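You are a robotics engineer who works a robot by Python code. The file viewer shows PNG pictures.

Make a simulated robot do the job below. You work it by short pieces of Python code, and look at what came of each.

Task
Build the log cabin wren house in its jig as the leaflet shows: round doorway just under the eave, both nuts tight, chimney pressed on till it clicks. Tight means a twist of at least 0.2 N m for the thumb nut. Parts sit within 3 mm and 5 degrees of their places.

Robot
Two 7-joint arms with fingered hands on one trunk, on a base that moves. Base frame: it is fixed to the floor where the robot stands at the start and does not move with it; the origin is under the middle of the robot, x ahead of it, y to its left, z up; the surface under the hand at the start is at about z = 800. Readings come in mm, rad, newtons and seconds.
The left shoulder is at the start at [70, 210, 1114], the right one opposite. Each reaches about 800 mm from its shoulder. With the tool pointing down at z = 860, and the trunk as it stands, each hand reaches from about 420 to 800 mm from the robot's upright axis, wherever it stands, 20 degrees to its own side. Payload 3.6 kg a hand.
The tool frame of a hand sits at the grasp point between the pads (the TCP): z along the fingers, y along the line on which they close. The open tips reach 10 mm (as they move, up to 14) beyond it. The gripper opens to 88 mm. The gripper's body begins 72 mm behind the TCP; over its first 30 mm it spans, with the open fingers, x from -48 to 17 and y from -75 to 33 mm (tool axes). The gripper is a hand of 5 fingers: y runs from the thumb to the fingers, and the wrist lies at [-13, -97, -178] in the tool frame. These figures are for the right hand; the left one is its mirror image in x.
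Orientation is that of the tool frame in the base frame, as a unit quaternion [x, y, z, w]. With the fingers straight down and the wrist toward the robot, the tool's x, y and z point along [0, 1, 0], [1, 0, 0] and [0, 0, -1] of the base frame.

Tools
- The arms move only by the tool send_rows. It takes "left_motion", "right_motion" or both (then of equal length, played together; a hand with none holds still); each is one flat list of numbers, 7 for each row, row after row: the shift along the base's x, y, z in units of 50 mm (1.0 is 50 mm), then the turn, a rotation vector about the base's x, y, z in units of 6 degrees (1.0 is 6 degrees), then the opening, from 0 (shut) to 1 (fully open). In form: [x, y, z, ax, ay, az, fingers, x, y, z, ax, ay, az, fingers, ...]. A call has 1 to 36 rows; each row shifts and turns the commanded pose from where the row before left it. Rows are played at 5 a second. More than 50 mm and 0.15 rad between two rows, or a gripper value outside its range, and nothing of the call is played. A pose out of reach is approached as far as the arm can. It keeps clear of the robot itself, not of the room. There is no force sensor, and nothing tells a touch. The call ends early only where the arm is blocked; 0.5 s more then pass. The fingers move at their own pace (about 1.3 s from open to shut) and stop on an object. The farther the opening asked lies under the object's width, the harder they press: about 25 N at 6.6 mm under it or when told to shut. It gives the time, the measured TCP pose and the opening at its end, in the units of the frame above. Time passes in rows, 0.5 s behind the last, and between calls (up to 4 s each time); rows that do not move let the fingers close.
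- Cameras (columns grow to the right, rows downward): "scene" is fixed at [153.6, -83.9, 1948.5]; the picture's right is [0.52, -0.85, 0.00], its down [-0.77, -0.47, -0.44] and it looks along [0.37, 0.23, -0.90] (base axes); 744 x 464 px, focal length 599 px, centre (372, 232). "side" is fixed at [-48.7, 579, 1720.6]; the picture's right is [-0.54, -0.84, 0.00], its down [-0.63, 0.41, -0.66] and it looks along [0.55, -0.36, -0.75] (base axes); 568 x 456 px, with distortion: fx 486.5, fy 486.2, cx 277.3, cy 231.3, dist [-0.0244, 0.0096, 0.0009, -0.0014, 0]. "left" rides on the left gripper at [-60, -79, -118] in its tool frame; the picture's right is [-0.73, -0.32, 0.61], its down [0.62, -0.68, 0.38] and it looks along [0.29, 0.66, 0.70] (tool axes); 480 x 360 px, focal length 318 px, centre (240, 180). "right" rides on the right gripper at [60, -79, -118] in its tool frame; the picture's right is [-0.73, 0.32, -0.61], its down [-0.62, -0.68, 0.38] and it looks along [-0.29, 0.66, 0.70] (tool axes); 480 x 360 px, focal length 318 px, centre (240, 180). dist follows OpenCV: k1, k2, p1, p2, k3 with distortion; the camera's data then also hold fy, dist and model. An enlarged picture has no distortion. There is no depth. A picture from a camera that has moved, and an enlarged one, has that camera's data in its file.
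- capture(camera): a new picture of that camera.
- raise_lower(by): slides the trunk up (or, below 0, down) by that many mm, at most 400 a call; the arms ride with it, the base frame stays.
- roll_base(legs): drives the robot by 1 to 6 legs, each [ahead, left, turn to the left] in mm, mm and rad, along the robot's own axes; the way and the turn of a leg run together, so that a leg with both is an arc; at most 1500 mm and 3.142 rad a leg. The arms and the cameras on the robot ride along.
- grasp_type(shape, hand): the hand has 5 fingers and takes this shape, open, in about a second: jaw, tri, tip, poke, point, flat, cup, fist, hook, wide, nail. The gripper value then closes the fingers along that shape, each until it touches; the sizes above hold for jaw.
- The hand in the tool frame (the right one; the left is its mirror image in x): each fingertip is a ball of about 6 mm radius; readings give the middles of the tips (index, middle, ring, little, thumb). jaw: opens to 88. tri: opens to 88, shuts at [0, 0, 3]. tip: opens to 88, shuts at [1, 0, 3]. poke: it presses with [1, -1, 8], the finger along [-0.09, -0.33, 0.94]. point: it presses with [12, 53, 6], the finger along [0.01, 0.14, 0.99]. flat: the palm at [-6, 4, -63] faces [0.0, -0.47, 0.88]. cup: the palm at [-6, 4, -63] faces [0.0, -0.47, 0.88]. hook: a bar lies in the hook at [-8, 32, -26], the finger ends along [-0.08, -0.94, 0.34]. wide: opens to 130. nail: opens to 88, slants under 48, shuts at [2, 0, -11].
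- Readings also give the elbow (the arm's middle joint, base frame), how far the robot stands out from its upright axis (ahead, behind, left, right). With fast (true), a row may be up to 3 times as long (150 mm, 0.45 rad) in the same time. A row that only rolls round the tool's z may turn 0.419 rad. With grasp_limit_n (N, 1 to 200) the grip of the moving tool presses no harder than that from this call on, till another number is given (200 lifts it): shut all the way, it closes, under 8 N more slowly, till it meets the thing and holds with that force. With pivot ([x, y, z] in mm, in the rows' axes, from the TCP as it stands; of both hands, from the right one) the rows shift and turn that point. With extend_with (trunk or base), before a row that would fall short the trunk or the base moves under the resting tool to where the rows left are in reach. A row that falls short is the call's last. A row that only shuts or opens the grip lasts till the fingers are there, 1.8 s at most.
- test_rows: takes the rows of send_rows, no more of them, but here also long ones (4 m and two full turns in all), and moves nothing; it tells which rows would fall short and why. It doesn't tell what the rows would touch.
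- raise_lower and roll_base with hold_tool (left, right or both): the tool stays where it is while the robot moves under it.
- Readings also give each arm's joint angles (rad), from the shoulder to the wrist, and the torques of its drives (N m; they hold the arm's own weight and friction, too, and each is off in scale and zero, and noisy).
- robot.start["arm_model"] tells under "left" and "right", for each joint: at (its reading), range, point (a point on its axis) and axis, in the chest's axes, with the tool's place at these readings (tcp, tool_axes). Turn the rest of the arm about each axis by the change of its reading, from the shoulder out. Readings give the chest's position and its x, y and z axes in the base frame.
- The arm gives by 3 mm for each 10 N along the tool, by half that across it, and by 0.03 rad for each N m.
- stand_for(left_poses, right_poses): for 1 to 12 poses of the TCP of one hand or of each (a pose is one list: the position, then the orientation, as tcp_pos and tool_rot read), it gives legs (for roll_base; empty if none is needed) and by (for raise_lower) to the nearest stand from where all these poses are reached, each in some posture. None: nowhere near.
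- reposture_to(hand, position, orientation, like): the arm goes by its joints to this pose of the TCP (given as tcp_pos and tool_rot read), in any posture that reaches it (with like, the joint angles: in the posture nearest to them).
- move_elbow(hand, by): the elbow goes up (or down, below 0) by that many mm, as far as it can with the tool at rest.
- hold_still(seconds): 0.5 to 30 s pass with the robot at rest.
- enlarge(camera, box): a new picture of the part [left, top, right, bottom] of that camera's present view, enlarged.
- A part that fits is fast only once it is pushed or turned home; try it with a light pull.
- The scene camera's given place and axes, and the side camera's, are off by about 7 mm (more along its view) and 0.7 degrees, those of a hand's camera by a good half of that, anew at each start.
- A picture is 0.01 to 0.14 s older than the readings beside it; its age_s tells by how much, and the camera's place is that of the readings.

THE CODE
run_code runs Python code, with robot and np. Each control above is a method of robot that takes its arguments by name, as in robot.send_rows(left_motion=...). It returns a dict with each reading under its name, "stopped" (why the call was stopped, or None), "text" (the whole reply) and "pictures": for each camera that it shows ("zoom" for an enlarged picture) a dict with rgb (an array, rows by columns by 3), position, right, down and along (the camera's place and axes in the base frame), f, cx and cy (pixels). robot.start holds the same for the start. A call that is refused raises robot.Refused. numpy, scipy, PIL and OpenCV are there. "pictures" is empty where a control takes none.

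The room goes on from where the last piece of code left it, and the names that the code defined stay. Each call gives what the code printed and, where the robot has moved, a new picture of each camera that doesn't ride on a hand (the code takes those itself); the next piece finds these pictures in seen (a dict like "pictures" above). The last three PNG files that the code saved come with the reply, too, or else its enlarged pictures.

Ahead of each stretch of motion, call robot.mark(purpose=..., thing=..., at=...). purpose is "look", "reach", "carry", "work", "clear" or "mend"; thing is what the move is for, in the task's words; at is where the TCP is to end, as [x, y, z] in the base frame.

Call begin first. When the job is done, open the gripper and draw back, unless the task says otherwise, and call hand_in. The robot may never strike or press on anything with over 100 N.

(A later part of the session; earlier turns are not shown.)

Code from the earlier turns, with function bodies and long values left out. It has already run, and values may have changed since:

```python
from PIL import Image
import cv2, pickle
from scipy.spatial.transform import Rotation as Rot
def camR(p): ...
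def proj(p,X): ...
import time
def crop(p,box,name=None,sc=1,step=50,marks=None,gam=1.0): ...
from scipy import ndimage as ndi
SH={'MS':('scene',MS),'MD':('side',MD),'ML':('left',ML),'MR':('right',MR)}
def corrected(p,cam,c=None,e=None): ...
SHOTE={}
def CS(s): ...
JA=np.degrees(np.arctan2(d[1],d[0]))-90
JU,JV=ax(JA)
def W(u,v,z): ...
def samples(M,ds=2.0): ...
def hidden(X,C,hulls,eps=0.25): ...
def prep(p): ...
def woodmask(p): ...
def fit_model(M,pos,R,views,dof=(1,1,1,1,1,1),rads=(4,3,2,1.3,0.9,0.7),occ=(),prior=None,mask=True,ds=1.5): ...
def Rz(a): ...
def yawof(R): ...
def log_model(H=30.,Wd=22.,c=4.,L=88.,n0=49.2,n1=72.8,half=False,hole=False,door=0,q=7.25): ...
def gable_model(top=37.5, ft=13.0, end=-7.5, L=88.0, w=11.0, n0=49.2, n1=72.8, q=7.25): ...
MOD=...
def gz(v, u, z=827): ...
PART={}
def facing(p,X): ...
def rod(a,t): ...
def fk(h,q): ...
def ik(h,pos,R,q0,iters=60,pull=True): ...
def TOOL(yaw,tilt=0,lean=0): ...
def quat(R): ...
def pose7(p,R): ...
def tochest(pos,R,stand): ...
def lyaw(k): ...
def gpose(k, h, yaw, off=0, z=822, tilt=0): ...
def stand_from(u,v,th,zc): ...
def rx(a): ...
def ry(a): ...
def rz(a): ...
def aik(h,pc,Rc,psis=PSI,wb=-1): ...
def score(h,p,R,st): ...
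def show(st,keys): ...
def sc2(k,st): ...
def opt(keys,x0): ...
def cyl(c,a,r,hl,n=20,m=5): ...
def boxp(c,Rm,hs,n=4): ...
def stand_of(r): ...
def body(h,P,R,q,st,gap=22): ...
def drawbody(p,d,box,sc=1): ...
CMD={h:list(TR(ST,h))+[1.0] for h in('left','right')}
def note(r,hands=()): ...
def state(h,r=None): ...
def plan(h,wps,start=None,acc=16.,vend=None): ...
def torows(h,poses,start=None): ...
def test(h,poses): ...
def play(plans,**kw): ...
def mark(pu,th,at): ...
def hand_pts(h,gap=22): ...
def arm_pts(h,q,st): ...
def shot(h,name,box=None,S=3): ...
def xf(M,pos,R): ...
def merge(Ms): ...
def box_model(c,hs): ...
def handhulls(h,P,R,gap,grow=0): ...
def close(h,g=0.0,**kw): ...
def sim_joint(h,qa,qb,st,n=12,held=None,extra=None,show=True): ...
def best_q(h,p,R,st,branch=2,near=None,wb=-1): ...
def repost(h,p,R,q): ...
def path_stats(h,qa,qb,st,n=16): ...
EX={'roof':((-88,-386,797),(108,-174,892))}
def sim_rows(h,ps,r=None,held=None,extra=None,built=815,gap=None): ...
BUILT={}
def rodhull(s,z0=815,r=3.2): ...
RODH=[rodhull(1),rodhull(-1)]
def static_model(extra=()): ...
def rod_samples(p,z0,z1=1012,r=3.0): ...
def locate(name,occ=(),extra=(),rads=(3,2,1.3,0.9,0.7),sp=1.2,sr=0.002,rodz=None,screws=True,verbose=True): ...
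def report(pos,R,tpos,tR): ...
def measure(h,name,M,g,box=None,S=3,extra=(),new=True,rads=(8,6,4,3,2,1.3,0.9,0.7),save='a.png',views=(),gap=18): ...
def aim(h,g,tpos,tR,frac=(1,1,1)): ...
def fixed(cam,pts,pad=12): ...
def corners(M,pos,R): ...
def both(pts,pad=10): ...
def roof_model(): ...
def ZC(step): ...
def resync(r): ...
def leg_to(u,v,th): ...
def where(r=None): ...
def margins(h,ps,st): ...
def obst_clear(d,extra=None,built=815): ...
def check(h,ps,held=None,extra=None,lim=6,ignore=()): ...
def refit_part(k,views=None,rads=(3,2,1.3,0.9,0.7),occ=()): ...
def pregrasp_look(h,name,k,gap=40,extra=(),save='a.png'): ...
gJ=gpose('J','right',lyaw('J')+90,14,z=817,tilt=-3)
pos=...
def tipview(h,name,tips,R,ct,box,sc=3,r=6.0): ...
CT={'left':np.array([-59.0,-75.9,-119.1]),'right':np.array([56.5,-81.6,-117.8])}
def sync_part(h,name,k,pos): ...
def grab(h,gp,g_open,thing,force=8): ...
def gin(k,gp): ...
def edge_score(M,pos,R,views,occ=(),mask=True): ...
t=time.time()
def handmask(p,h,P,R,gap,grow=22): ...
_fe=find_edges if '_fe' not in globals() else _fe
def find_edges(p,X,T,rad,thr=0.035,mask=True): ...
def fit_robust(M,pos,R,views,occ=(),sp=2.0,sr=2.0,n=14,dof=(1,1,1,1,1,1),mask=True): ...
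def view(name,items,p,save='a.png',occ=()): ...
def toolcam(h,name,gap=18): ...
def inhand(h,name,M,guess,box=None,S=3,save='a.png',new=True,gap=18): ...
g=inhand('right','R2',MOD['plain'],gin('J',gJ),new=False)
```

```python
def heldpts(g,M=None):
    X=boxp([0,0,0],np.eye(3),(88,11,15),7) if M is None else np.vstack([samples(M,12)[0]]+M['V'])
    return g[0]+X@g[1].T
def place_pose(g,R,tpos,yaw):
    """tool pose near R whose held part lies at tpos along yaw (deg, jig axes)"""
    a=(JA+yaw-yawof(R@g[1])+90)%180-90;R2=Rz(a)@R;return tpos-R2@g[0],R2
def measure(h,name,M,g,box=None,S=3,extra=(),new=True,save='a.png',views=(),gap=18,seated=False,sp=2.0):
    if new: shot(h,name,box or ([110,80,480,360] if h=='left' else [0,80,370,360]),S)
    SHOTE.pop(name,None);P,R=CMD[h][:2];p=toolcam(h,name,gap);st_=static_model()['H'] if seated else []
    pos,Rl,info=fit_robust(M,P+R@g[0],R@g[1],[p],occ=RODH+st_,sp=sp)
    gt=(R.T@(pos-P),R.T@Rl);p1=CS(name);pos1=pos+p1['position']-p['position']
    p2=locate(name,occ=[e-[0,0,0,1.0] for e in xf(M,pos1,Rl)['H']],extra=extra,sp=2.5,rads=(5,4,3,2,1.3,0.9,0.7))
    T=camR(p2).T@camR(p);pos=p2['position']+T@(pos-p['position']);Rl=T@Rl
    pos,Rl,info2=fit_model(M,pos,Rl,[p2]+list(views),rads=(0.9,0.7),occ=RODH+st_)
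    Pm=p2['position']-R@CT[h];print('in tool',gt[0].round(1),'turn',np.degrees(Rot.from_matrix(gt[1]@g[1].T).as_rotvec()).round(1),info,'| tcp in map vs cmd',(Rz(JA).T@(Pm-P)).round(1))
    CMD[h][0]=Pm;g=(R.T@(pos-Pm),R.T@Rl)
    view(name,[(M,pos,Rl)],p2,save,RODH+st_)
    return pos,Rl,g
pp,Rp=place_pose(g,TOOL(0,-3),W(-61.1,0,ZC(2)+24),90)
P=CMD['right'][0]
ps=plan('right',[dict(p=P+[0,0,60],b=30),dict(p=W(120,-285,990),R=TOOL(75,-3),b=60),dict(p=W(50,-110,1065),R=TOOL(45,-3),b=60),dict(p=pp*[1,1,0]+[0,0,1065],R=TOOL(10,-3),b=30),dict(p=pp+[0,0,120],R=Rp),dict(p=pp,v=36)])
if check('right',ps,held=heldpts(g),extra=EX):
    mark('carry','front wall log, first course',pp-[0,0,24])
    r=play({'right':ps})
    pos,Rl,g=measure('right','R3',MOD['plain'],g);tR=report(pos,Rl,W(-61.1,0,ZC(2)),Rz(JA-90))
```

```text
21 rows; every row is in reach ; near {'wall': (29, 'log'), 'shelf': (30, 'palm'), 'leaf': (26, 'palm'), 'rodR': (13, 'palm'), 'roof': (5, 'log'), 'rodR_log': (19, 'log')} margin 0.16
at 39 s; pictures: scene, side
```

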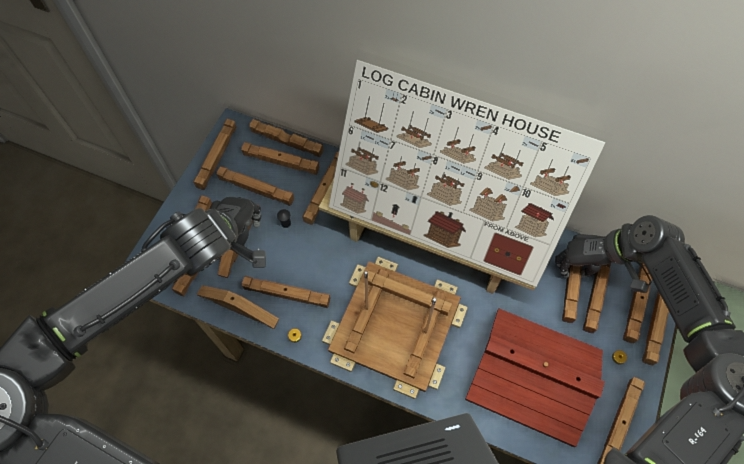

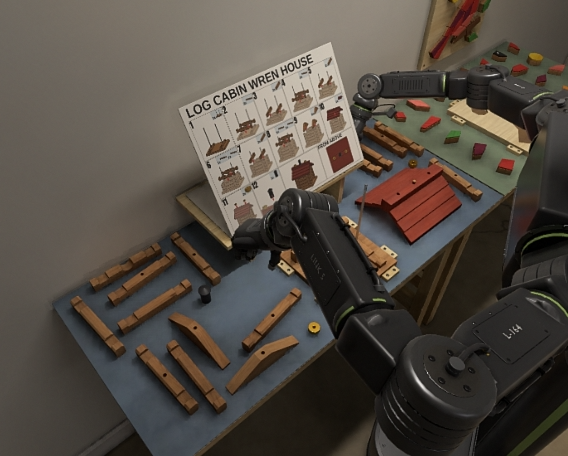

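```python
EX={'ridge':((-8,-387,797),(28,-174,891)),'roof':((-88,-387,797),(108,-174,830)),'roof2':((-45,-387,797),(65,-174,858))}
ps=plan('right',[dict(p=P+[0,0,85],b=40),dict(p=W(125,-285,1000),R=TOOL(75,-3),b=60),dict(p=W(45,-110,1075),R=TOOL(45,-3),b=60),dict(p=pp*[1,1,0]-10*JU+[0,0,1075],R=TOOL(8,-3),b=30),dict(p=pp-5*JU+[0,0,110],R=Rp,b=30),dict(p=pp,v=36)])
if check('right',ps,held=heldpts(g),extra=EX):
    mark('carry','front wall log, first course',pp-[0,0,24])
    r=play({'right':ps})
    pos,Rl,g=measure('right','R3',MOD['plain'],g);tR=report(pos,Rl,W(-61.1,0,ZC(2)),Rz(JA-90))
```

```text
22 rows; every row is in reach ; near {'wall': (29, 'log'), 'shelf': (30, 'palm'), 'leaf': (26, 'palm'), 'rodR': (13, 'palm'), 'roof': (28, 'log'), 'rodR_log': (23, 'log')} margin 0.16
right t 44.8 tcpJ [-58.  -17.6 863.4] err [-0.8 -4.2  3.4] rot [0.21 0.23 0.01] gap 13.0 q [ 1.87 -0.02 -2.22  2.12  1.15 -1.36  2.68] marg 0.05 elbowJ [   9. -188. 1239.] chest z 1166.0
locate R3 shiftJ [ 1.  -0.2  0.3] rot cam [-0.04  0.   -0.1 ] n [581, 0] screws 0 med 0.10
in tool [14.4 -4.3  8.3] turn [-0.5 -2.3 -1.4] {'n': [453], 'med': 0.125, 'scores': [327, 327, 325, 325, 312]} | tcp in map vs cmd [ 0.5 -2.5  2.5]
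log at J [-61.3  -1.6 854.4] off target [-0.2 -1.6 25.3] rot about u,v,z [-2.25  0.66  1.56]
at 45 s; pictures: scene, side, a.png
```

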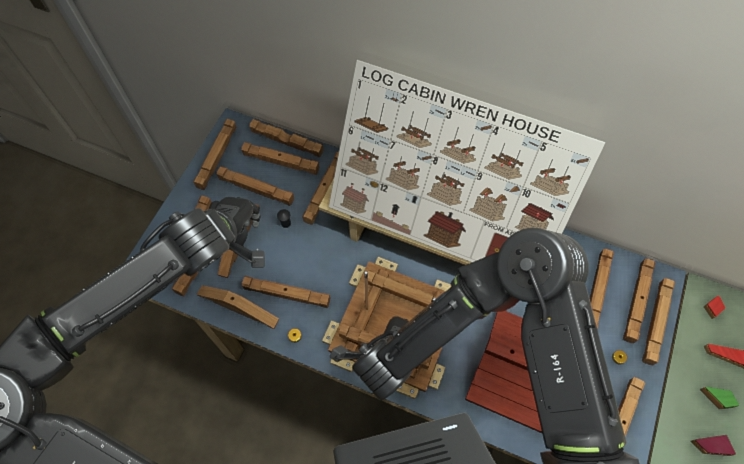

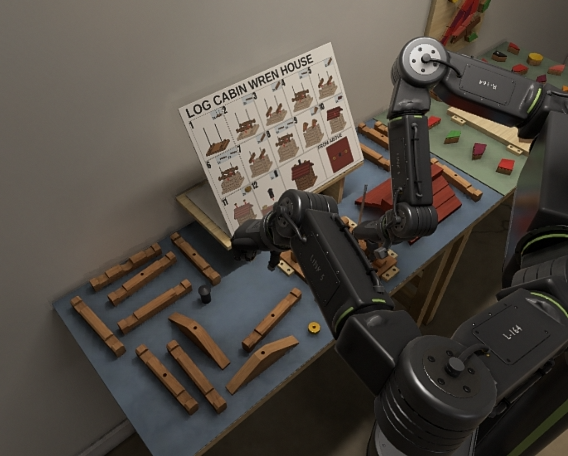

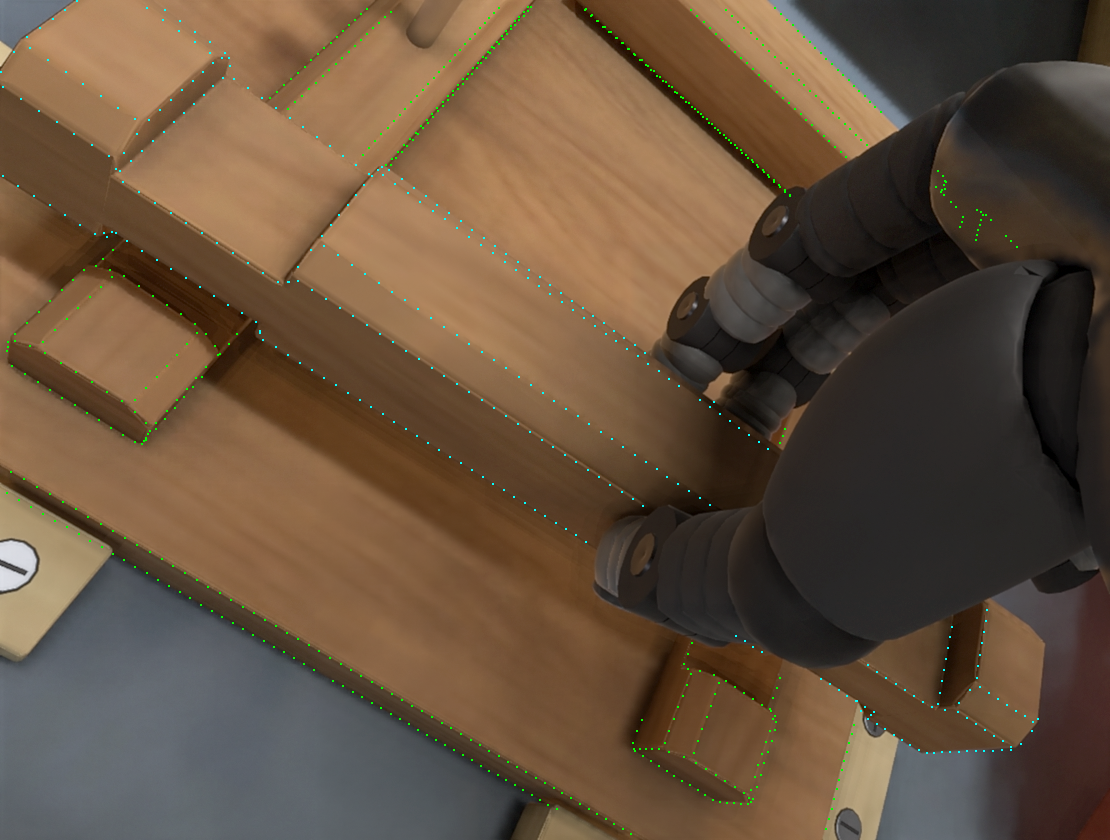

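```python
def seat(h,g,tpos,tR,frac=(0.7,0,1),above=17,end=0.7,v=6):
    p,R=aim(h,g,tpos+[0,0,above],tR,frac)
    ps=plan(h,[dict(p=p,R=R,v=v),dict(p=p-[0,0,above-end],v=v)],acc=6)
    tx=test(h,ps)
    if 'every row' not in tx: print(tx);return None
    return play({h:ps})
tp,tR=W(-61.2,-0.1,ZC(2)),Rz(JA-90)
r=seat('right',g,tp,tR)
if r: pos,Rl,g=measure('right','R4',MOD['plain'],g,seated=True);report(pos,Rl,tp,tR);
```

```text
right t 46.3 tcpJ [-57.8 -15.8 840.4] err [-0.8 -1.1  2.8] rot [-0.05 -0.12  0.15] gap 14.7 q [ 1.78 -0.03 -2.25  2.08  1.08 -1.39  2.72] marg 0.02 elbowJ [  15. -183. 1212.] chest z 1167.9
locate R4 shiftJ [ 0.5  1.2 -0.6] rot cam [ 0.01 -0.01 -0.05] n [482, 0] screws 0 med 0.12
in tool [14.  -4.7  2.6] turn [-1.5  0.7  2.8] {'n': [439], 'med': 0.125, 'scores': [271, 245, 214, 209, 197]} | tcp in map vs cmd [-0.5 -0.2  1.1]
log at J [-61.7  -0.7 836.7] off target [-0.5 -0.6  7.6] rot about u,v,z [-0.11 -0.77 -2.75]
at 46 s; pictures: scene, side, a.png
```

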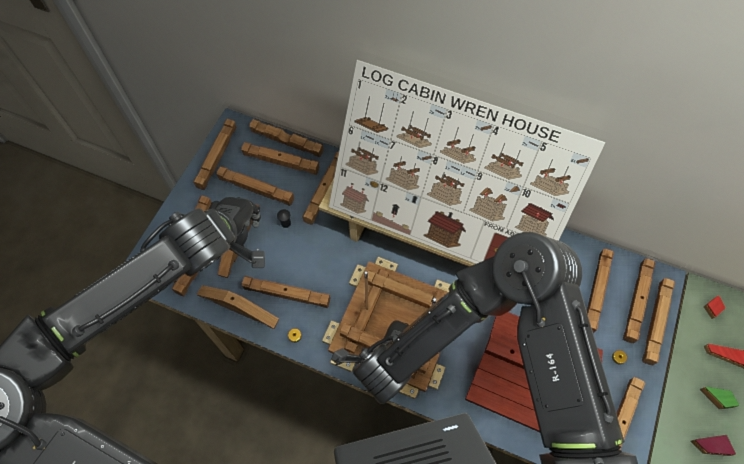

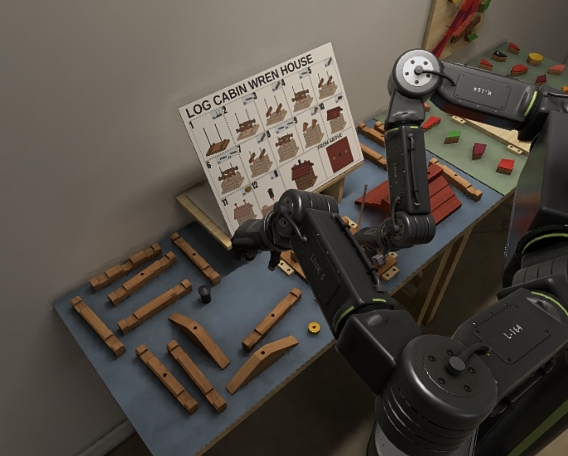

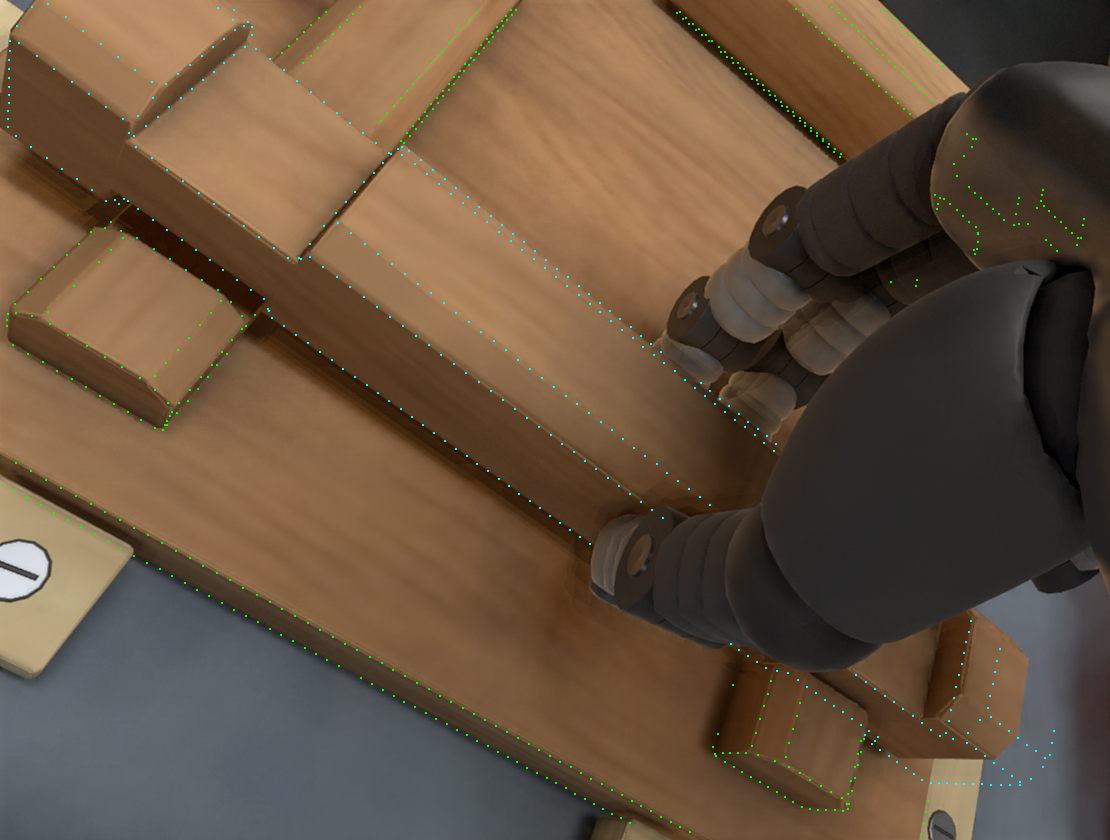

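```python
def fit_robust(M,pos,R,views,occ=(),sp=2.0,sr=2.0,n=16,dof=(1,1,1,1,1,1),mask=True):
    rng=np.random.default_rng(0);res=[];df=np.array(dof);pr=(4*sp,np.radians(4*sr))
    def run(a,B,first=None,rads=(2,1.3,0.9)):
        try:
            if first is not None: a,B,info=fit_model(M,a,B,views,dof=df*first,rads=(5,3.5,2.5),occ=occ,prior=pr,ds=2.5,mask=mask)
            a,B,info=fit_model(M,a,B,views,dof=dof,rads=rads,occ=occ,prior=pr,ds=2.5,mask=mask)
            res.append((edge_score(M,a,B,views,occ,mask),a,B))
        except Exception as e: pass
    run(pos,R);run(pos,R,[1,1,1,0,0,1]);run(pos,R,None,(4,3,2,1.3,0.9))
    for i in range(n-3):
        run(pos+rng.normal(0,sp,3)*df[:3],Rot.from_rotvec(np.radians(rng.normal(0,sr,3))*df[3:]).as_matrix()@R,[1,1,1,0,0,1] if i%2 else None,(3,2,1.3,0.9))
    if df.all():
      for rep in range(2):
        s0,a,B=max(res,key=lambda x:x[0])
        for e in(-65,65):      # swing either end about the other
            c=a+e*B[:,0]
            for dy,dz in((1,0),(-1,0),(0,1),(0,-1),(1,1),(-1,-1),(1,-1),(-1,1)):
                T=Rot.from_rotvec(B@np.radians([0,2.2*dy,2.2*dz])).as_matrix();run(c+T@(a-c),T@B)
        if max(x[0] for x in res)<s0*1.03: break
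    res.sort(key=lambda x:-x[0]);a,B,info=fit_model(M,res[0][1],res[0][2],views,dof=dof,rads=(0.9,0.7,0.6),occ=occ,mask=mask)
    info['scores']=[round(x[0]) for x in res[:4]];return a,B,info
t=time.time();pos,Rl,g=measure('right','R4',MOD['plain'],g,seated=True,new=False);report(pos,Rl,tp,tR);print(time.time()-t)
```

```text
locate R4 shiftJ [ 0.5  1.2 -0.6] rot cam [ 0.01 -0.   -0.05] n [494, 0] screws 0 med 0.12
in tool [14.3 -3.5  4.7] turn [ 0.2  3.4 -2. ] {'n': [453], 'med': 0.12, 'scores': [322, 311, 310, 309]} | tcp in map vs cmd [-0.  0. -0.]
log at J [-60.5  -0.4 834.4] off target [ 0.7 -0.3  5.3] rot about u,v,z [ 3.34 -0.66 -0.96]
8.160271644592285
at 46 s; pictures: a.png
```

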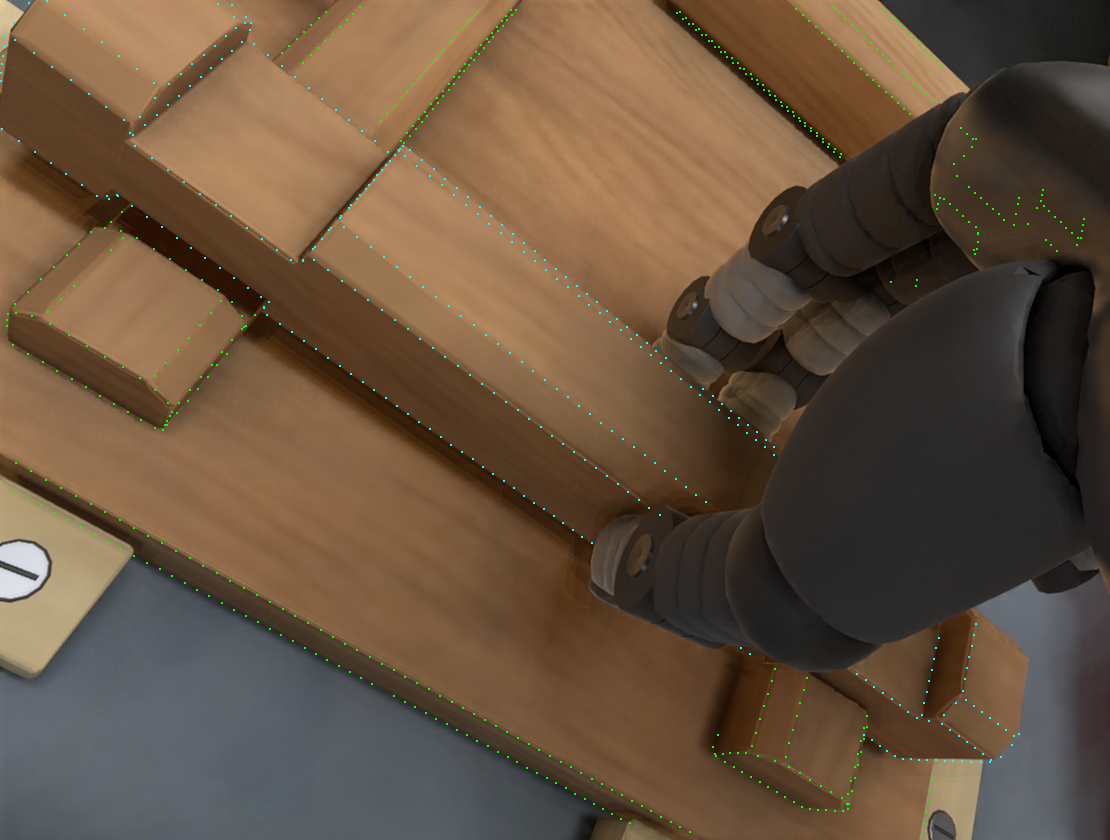

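```python
P,R=CMD['right'][:2];R2=Rz(1.3)@R;p2=P-1.1*JU
r=play({'right':[(P-0.5*JU+[0,0,1],Rz(0.6)@R,0),(p2+[0,0,1],R2,0),(p2,R2,0),(p2-[0,0,1],R2,0)]})
pos,Rl,g=measure('right','R5',MOD['plain'],g,seated=True);report(pos,Rl,tp,tR);
```

```text
right t 47.3 tcpJ [-58.5 -15.4 841.4] err [ 0.1 -0.5  3.8] rot [-0.05 -0.46 -0.09] gap 14.7 q [ 1.78 -0.03 -2.26  2.08  1.06 -1.39  2.72] marg 0.02 elbowJ [  15. -183. 1212.] chest z 1167.8
locate R5 shiftJ [ 1.1  0.2 -0.8] rot cam [-0.05 -0.02 -0.09] n [482, 0] screws 0 med 0.10
in tool [14.1 -2.4  4.5] turn [-0.1 -0.4  1.5] {'n': [461], 'med': 0.145, 'scores': [347, 346, 346, 344]} | tcp in map vs cmd [0.7 0.4 0. ]
log at J [-60.3  -0.4 833.6] off target [ 0.9 -0.3  4.5] rot about u,v,z [ 2.85 -0.66 -1.06]
at 47 s; pictures: scene, side, a.png
```

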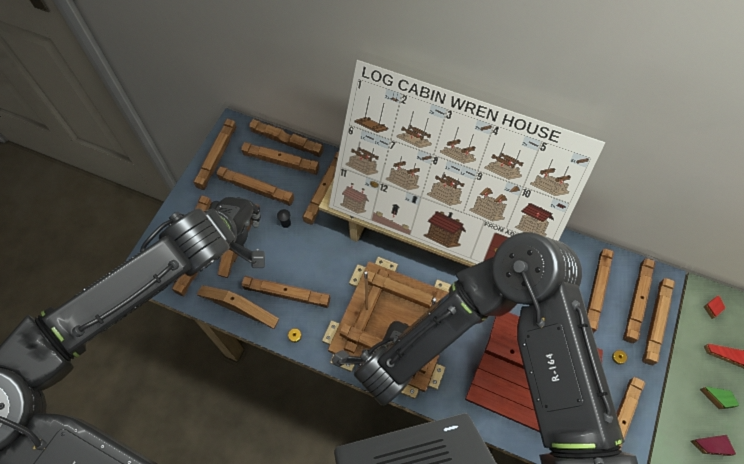

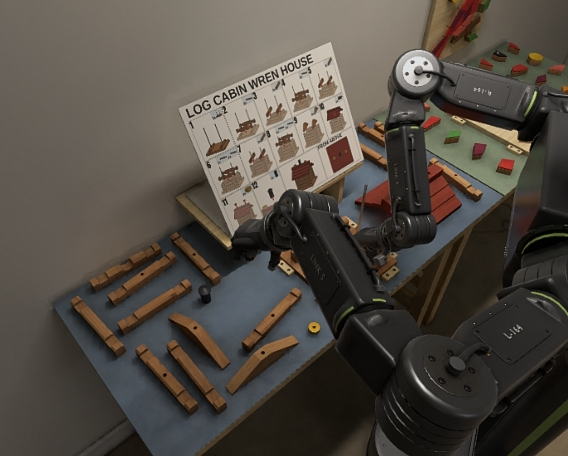

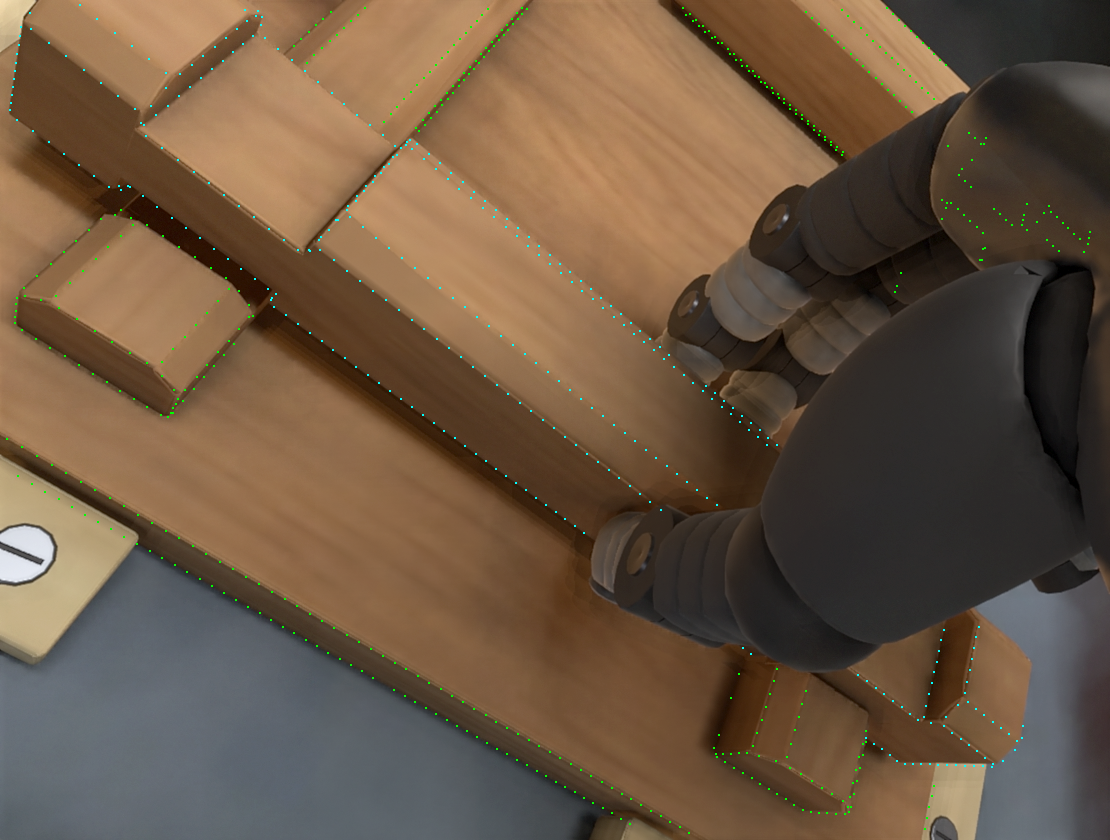

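```python
P,R=CMD['right'][:2]
r=play({'right':[(P+[0,0,3]-0.3*JU,R,0),(P+[0,0,6]-0.8*JU,R,0)]})
pos,Rl,g=measure('right','R6',MOD['plain'],g,seated=True);report(pos,Rl,tp,tR);
```

```text
right t 48.2 tcpJ [-59.3 -16.  842. ] err [-0.7 -1.5 -1.6] rot [ 0.05 -0.23 -0.09] gap 14.6 q [ 1.79 -0.03 -2.25  2.09  1.07 -1.39  2.72] marg 0.02 elbowJ [  14. -184. 1217.] chest z 1166.9
locate R6 shiftJ [-0.1  0.2 -1.4] rot cam [-0.09 -0.06 -0.1 ] n [499, 0] screws 0 med 0.10
in tool [14.  -2.7  5.2] turn [ 1.   0.1 -1.4] {'n': [467], 'med': 0.14, 'scores': [323, 322, 319, 319]} | tcp in map vs cmd [-0.2  0.2 -4.2]
log at J [-61.9  -0.2 834.8] off target [-0.7 -0.1  5.7] rot about u,v,z [2.96 0.46 0.38]
at 48 s; pictures: scene, side, a.png
```

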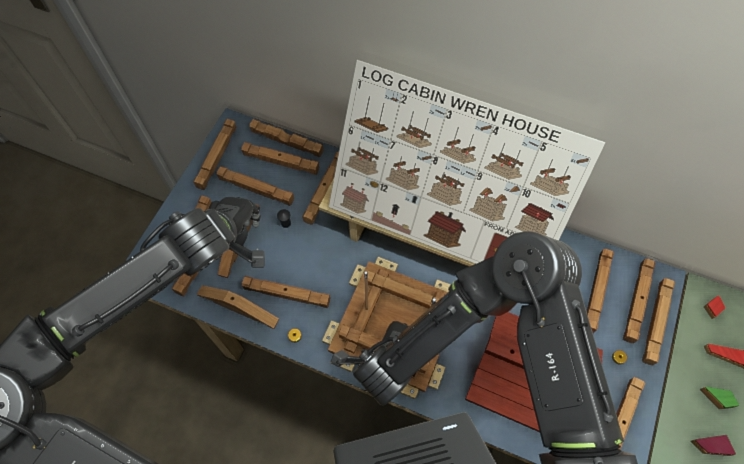

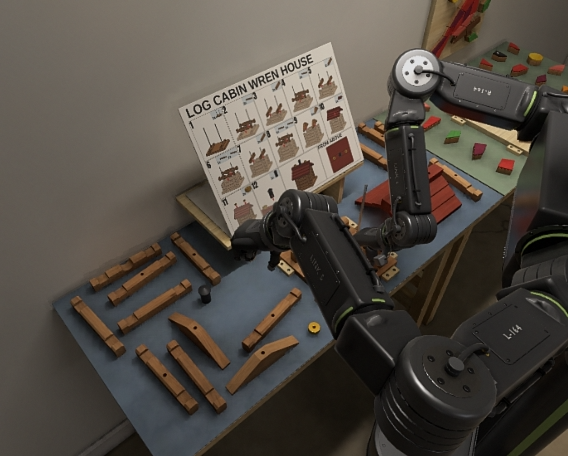

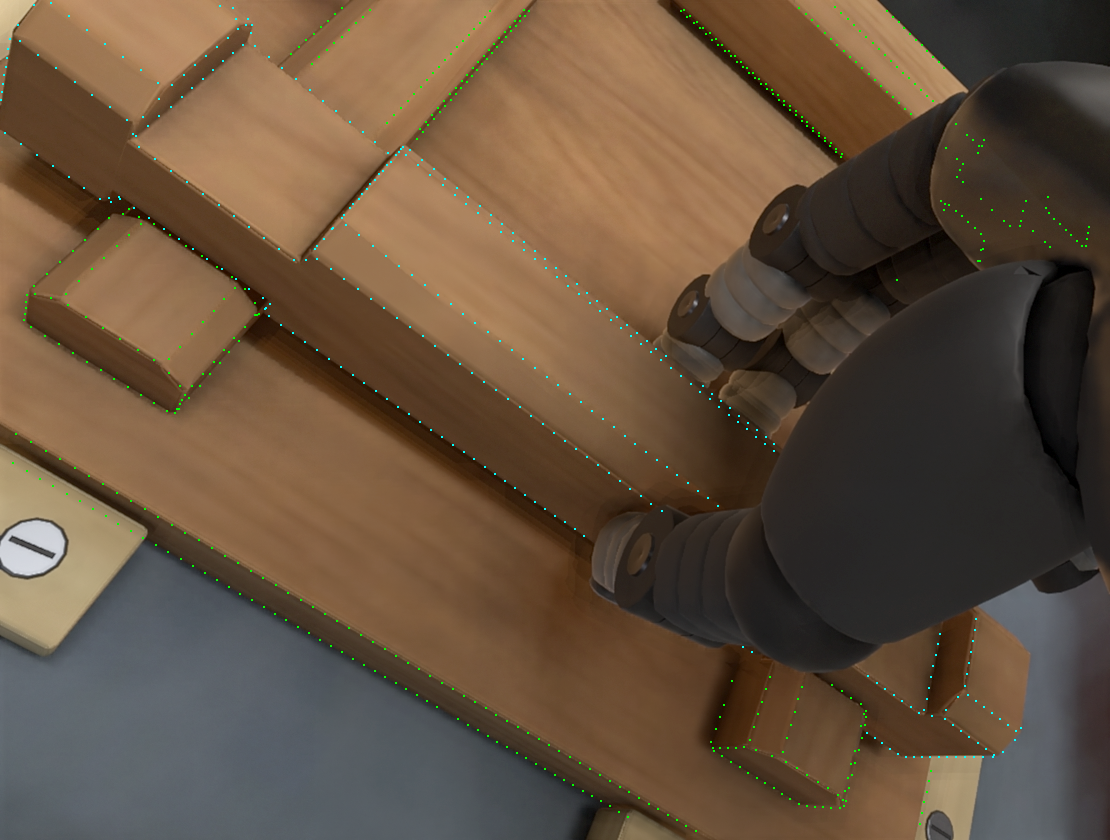

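```python
p,R=aim('right',g,tp+[0,0,1.0]-0.1*JU,tR,(0.8,0,0.6))
ps=plan('right',[dict(p=p+[0,0,3],R=R,v=3),dict(p=p-[0,0,1.5],v=3)],acc=5);print(len(ps),test('right',ps))
r=play({'right':ps})
pos,Rl,g=measure('right','R7',MOD['plain'],g,seated=True);report(pos,Rl,tp,tR);
```

```text
7 every row is in reach
right t 49.9 tcpJ [-59.1 -16.4 838.5] err [-0.7 -2.3  4.7] rot [0.25 0.04 0.36] gap 14.6 q [ 1.76 -0.03 -2.24  2.06  1.09 -1.41  2.67] marg 0.00 elbowJ [  16. -184. 1205.] chest z 1169.2
locate R7 shiftJ [ 0.5 -0.2 -0.9] rot cam [ 0.04 -0.02 -0.23] n [458, 0] screws 0 med 0.10
in tool [14.9 -3.4  6.1] turn [ 1.3 -0.8  0.4] {'n': [429], 'med': 0.087, 'scores': [319, 319, 313, 307]} | tcp in map vs cmd [ 0.4 -1.1  2.4]
log at J [-61.3  -0.2 830.1] off target [-0.1 -0.1  1. ] rot about u,v,z [-0.3   1.8  -0.05]
at 50 s; pictures: scene, side, a.png
```

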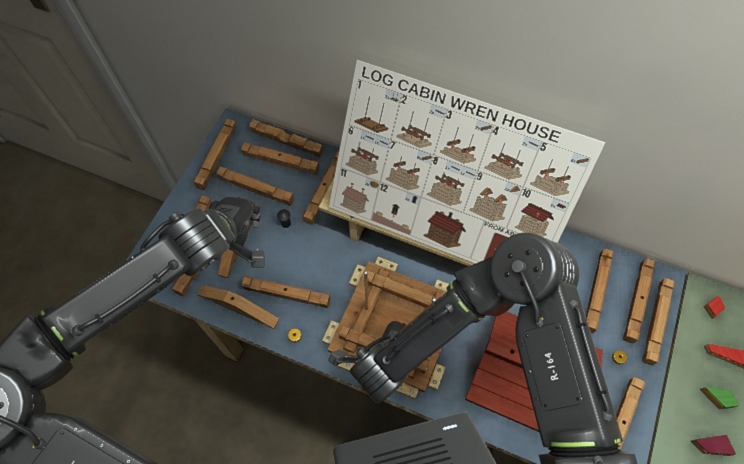

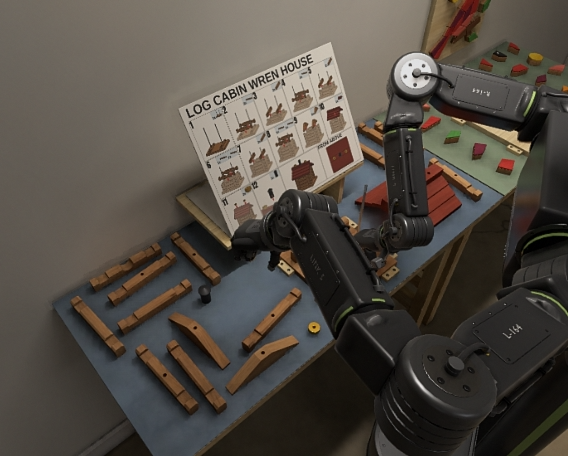

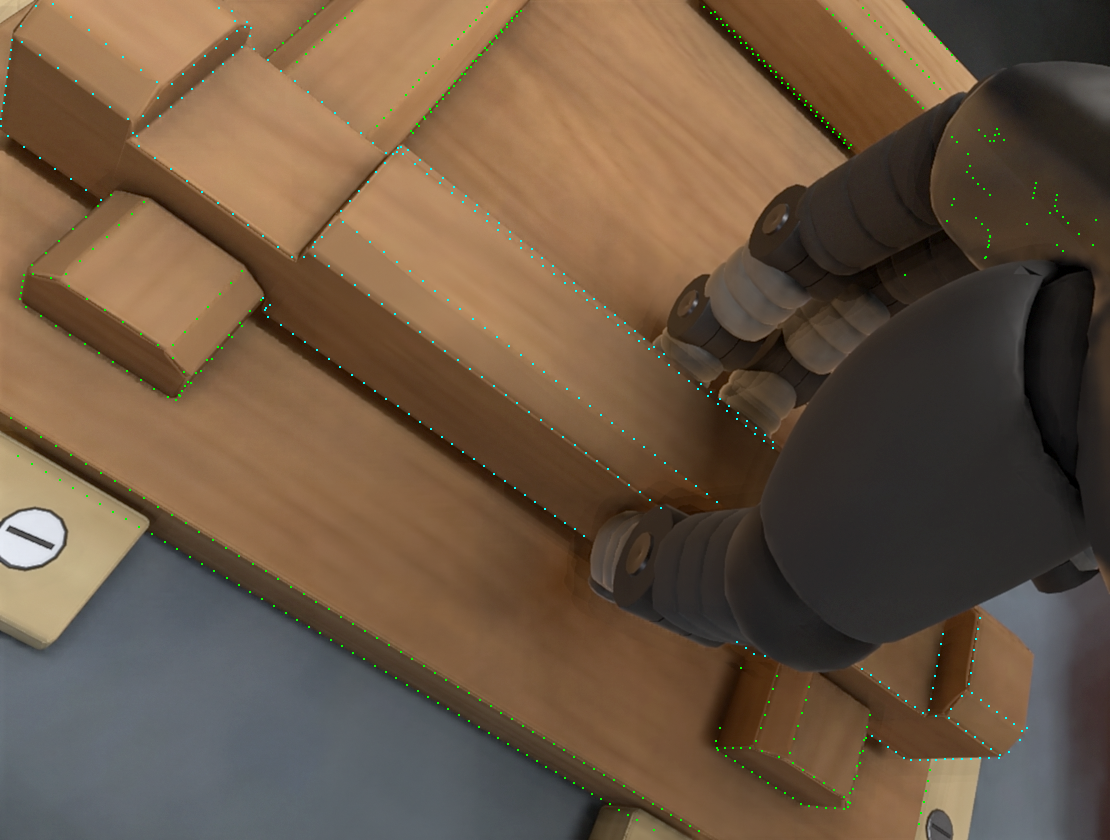

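```python
def release(h,thing,g=0.46,up=2):
    P,R=CMD[h][:2];mark('clear',thing,P+[0,0,up])
    return play({h:[(P,R,g)]})
BUILT['J']=(MOD['plain'],W(-61.2,-0.1,ZC(2)),Rz(JA-90))
r=release('right','front wall log, first course')
gN=gpose('N','right',lyaw('N')+90,31,z=819)
P,R=CMD['right'][:2]
ps=plan('right',[dict(p=P+[0,0,30],v=22),dict(p=W(-68,-12,1050),R=TOOL(10,-3),b=40),dict(p=W(45,-110,1055),R=TOOL(45),b=60),dict(p=W(75,-310,1000),R=TOOL(70),b=70),dict(p=gN[0]+[0,0,110],R=gN[1],g=0.45,b=40),dict(p=gN[0]+[0,0,35],v=30)])
if check('right',ps,extra=EX):
    mark('reach','right side log, first course',gN[0])
    r=play({'right':ps})
    pos,Rl=pregrasp_look('right','R8','N')
```

```text
right t 51.4 tcpJ [-59.1 -16.5 838.3] err [-1.1 -1.4  2.1] rot [0.42 0.03 0.35] gap 39.8 q [ 1.76 -0.03 -2.24  2.06  1.09 -1.41  2.67] marg 0.01 elbowJ [  16. -184. 1205.] chest z 1169.2
23 rows; every row is in reach ; near {'rodR': (14, 'palm'), 'ridge': (25, 'fing'), 'roof': (37, 'fing'), 'roof2': (29, 'fing')} margin 0.1
right t 57.2 tcpJ [  12.3 -452.   854.8] err [-1.2  0.3  0.8] rot [0.03 0.23 0.08] gap 39.8 q [ 1.78  2.12 -2.13  2.06  1.93 -1.01 -1.27] marg 0.40 elbowJ [-253. -643. 1122.] chest z 1165.3
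N seen off map by [-2.2 -1.6  1.3] yaw -0.06 {'n': [372], 'med': 0.056} cam in tool [  60.1  -81.7 -119. ]
at 57 s; pictures: scene, side, a.png
```

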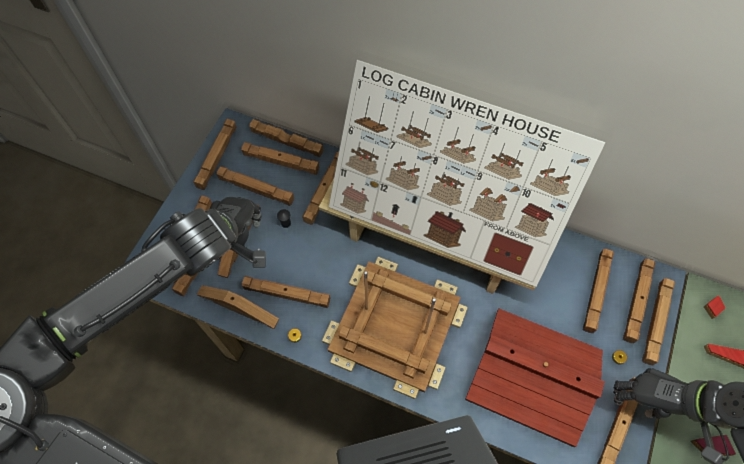

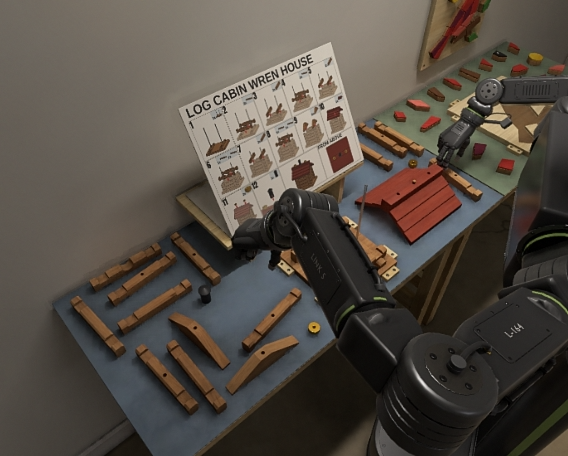

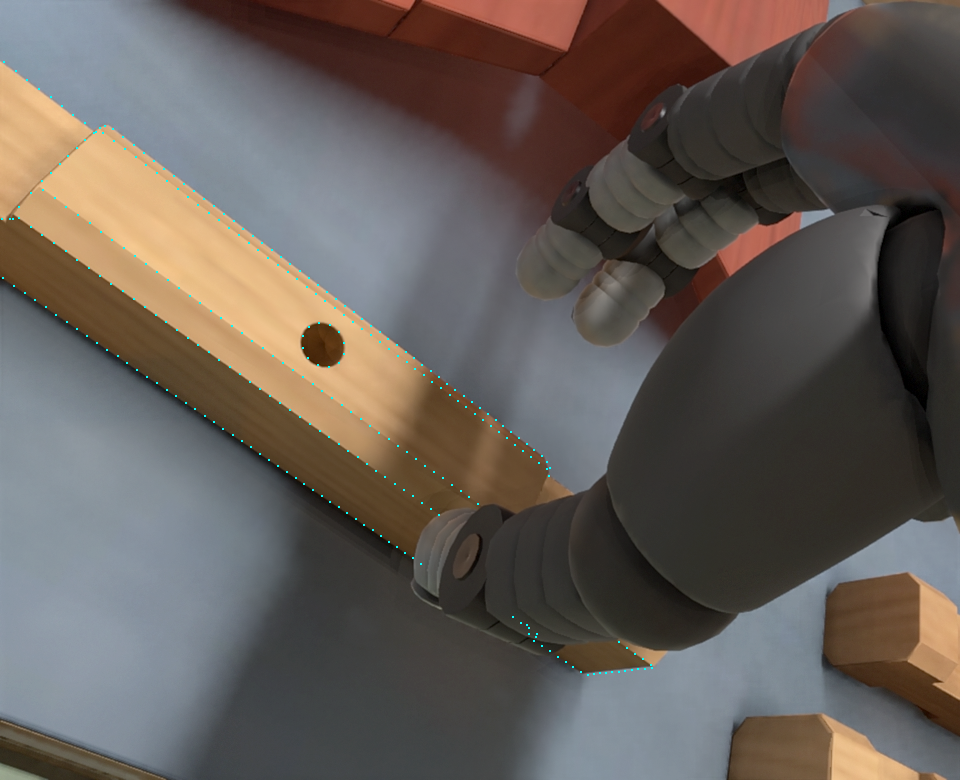

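```python
def gpose(k,h,yaw,off=0,z=822,tilt=0,dy=2.5):
    R=TOOL(yaw,tilt);m=1 if h=='right' else -1
    p=PART[k]['pos']-off*m*R[:,0]+dy*R[:,1];p=np.array([p[0],p[1],z]);return p,R
gN=gpose('N','right',lyaw('N')+90,31,z=818)
sync_part('right','R8','N',pos)
r=grab('right',gN,0.45,'right side log, first course')
g=inhand('right','R9',MOD['hole'],gin('N',gN),box=[0,40,370,360])
```

```text
tcp in map vs cmd [-1.4  1.9 -0.1]
right t 60.1 tcpJ [  13.4 -452.7  820.1] err [-0.4 -2.8  2.1] rot [-0.08  0.24  0.08] gap 17.5 q [ 1.83  2.08 -2.28  1.99  1.92 -0.92 -1.34] marg 0.28 elbowJ [-239. -644. 1115.] chest z 1167.1
[[6.6, 14.0, 2.9], [-7.4, 13.3, 2.6], [-21.1, -6.0, -51.1], [-29.7, -6.7, -55.6], [-0.4, -16.5, 1.7]]
in tool [31.2 -2.4  6.1] turn vs guess (tool axes) [0.2 0.2 0.6] {'n': [409], 'med': 0.045, 'scores': [325, 325, 325, 325]}
at 60 s; pictures: scene, side, a.png
```

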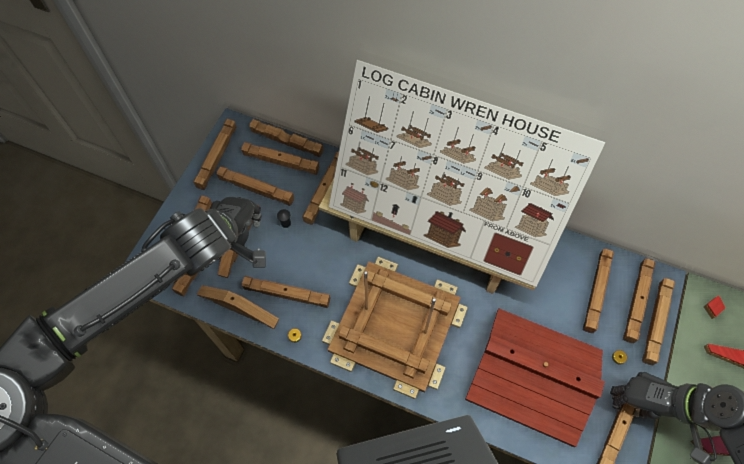

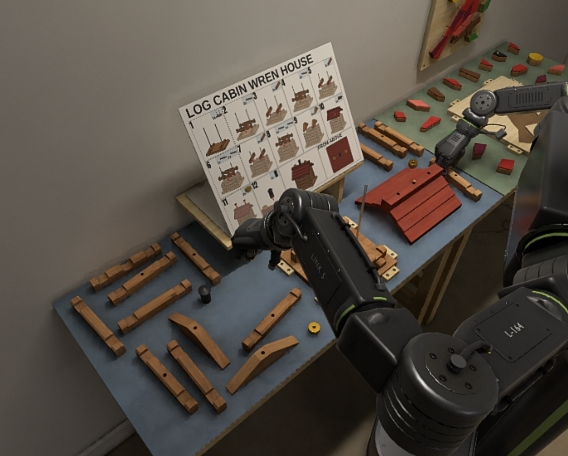

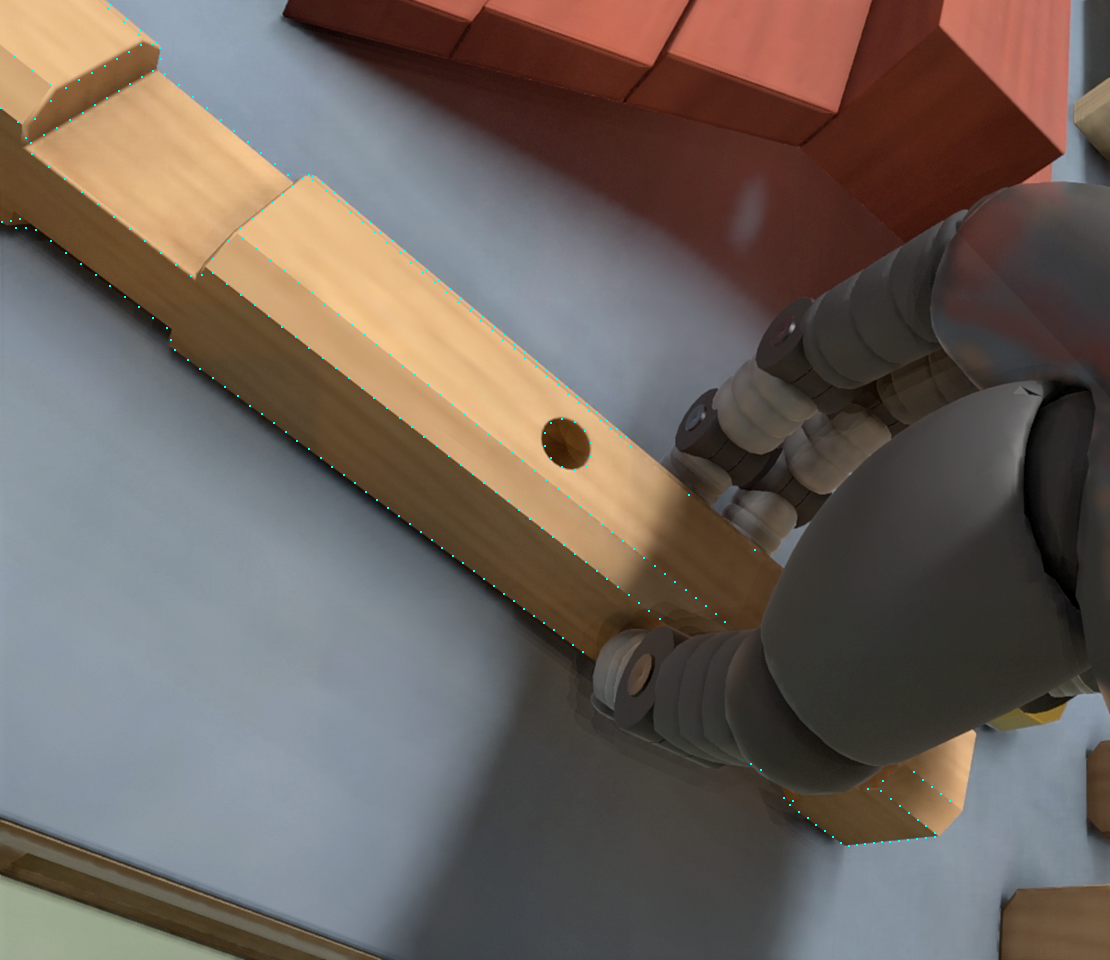

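```python
RODT={'L':W(0,61.15,1013.7),'R':W(0,-61.15,1013.7)}
def rodreport(pos,Rl,side,zb=-15):
    a=Rl[:,2]*np.sign(Rl[2,2]);b=pos+zb*a;t=RODT[side]
    print('hole mouth off rod tip',(Rz(JA).T@(b-t)).round(1),'hole axis lean u,v (deg)',np.degrees((Rz(JA).T@a)[:2]).round(1),'yaw',round((yawof(Rl)-JA+90)%180-90,1))
pp,Rp=place_pose(g,TOOL(90),RODT['R']+[0,0,15+10],0)
P=CMD['right'][0]
ps=plan('right',[dict(p=P+[0,0,110],b=50),dict(p=W(65,-320,1010),R=TOOL(85),b=70),dict(p=pp-50*JV+[0,0,14],R=Rp,b=30),dict(p=pp)])
if check('right',ps,held=heldpts(g),extra=EX):
    mark('carry','right side log, first course',pp+[0,0,ZC(3)-1039])
    r=play({'right':ps})
    vs=[fixed('scene',corners(MOD['hole'],pp+Rp@g[0],Rp@g[1]),5),fixed('side',corners(MOD['hole'],pp+Rp@g[0],Rp@g[1]),5)]
    pos,Rl,g=measure('right','R10',MOD['hole'],g,box=[0,40,370,360]);rodreport(pos,Rl,'R')
    Image.fromarray(np.hstack([view('',[(MOD['hole'],pos,Rl)],p,None)[:453] for p in vs])).save('b.png')
```

```text
15 rows; every row is in reach ; near {'rodR': (33, 'fing'), 'ridge': (27, 'fing'), 'roof': (33, 'fing'), 'roof2': (28, 'fing'), 'rodR_log': (10, 'log')} margin 0.25
right t 64.4 tcpJ [  31.5  -61.  1045.8] err [ 0.3 -2.6  1. ] rot [-0.11  0.12 -0.05] gap 17.8 q [ 1.87  0.89 -1.72  2.11  1.73 -0.91  0.07] marg 0.41 elbowJ [  34. -452. 1223.] chest z 1165.1
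locate R10 shiftJ [ 2.3  3.4 -0.2] rot cam [ 0.06  0.03 -0.14] n [998, 169] screws 2 med 0.19
in tool [30.  -3.   7.8] turn [ 0.4 -3.6 -0.8] {'n': [418], 'med': 0.042, 'scores': [326, 326, 325, 325]} | tcp in map vs cmd [ 0.9  1.6 -0.8]
hole mouth off rod tip [3.  1.  7.6] hole axis lean u,v (deg) [-3.5  0.5] yaw 1.0
at 64 s; pictures: scene, side, a.png, b.png
```

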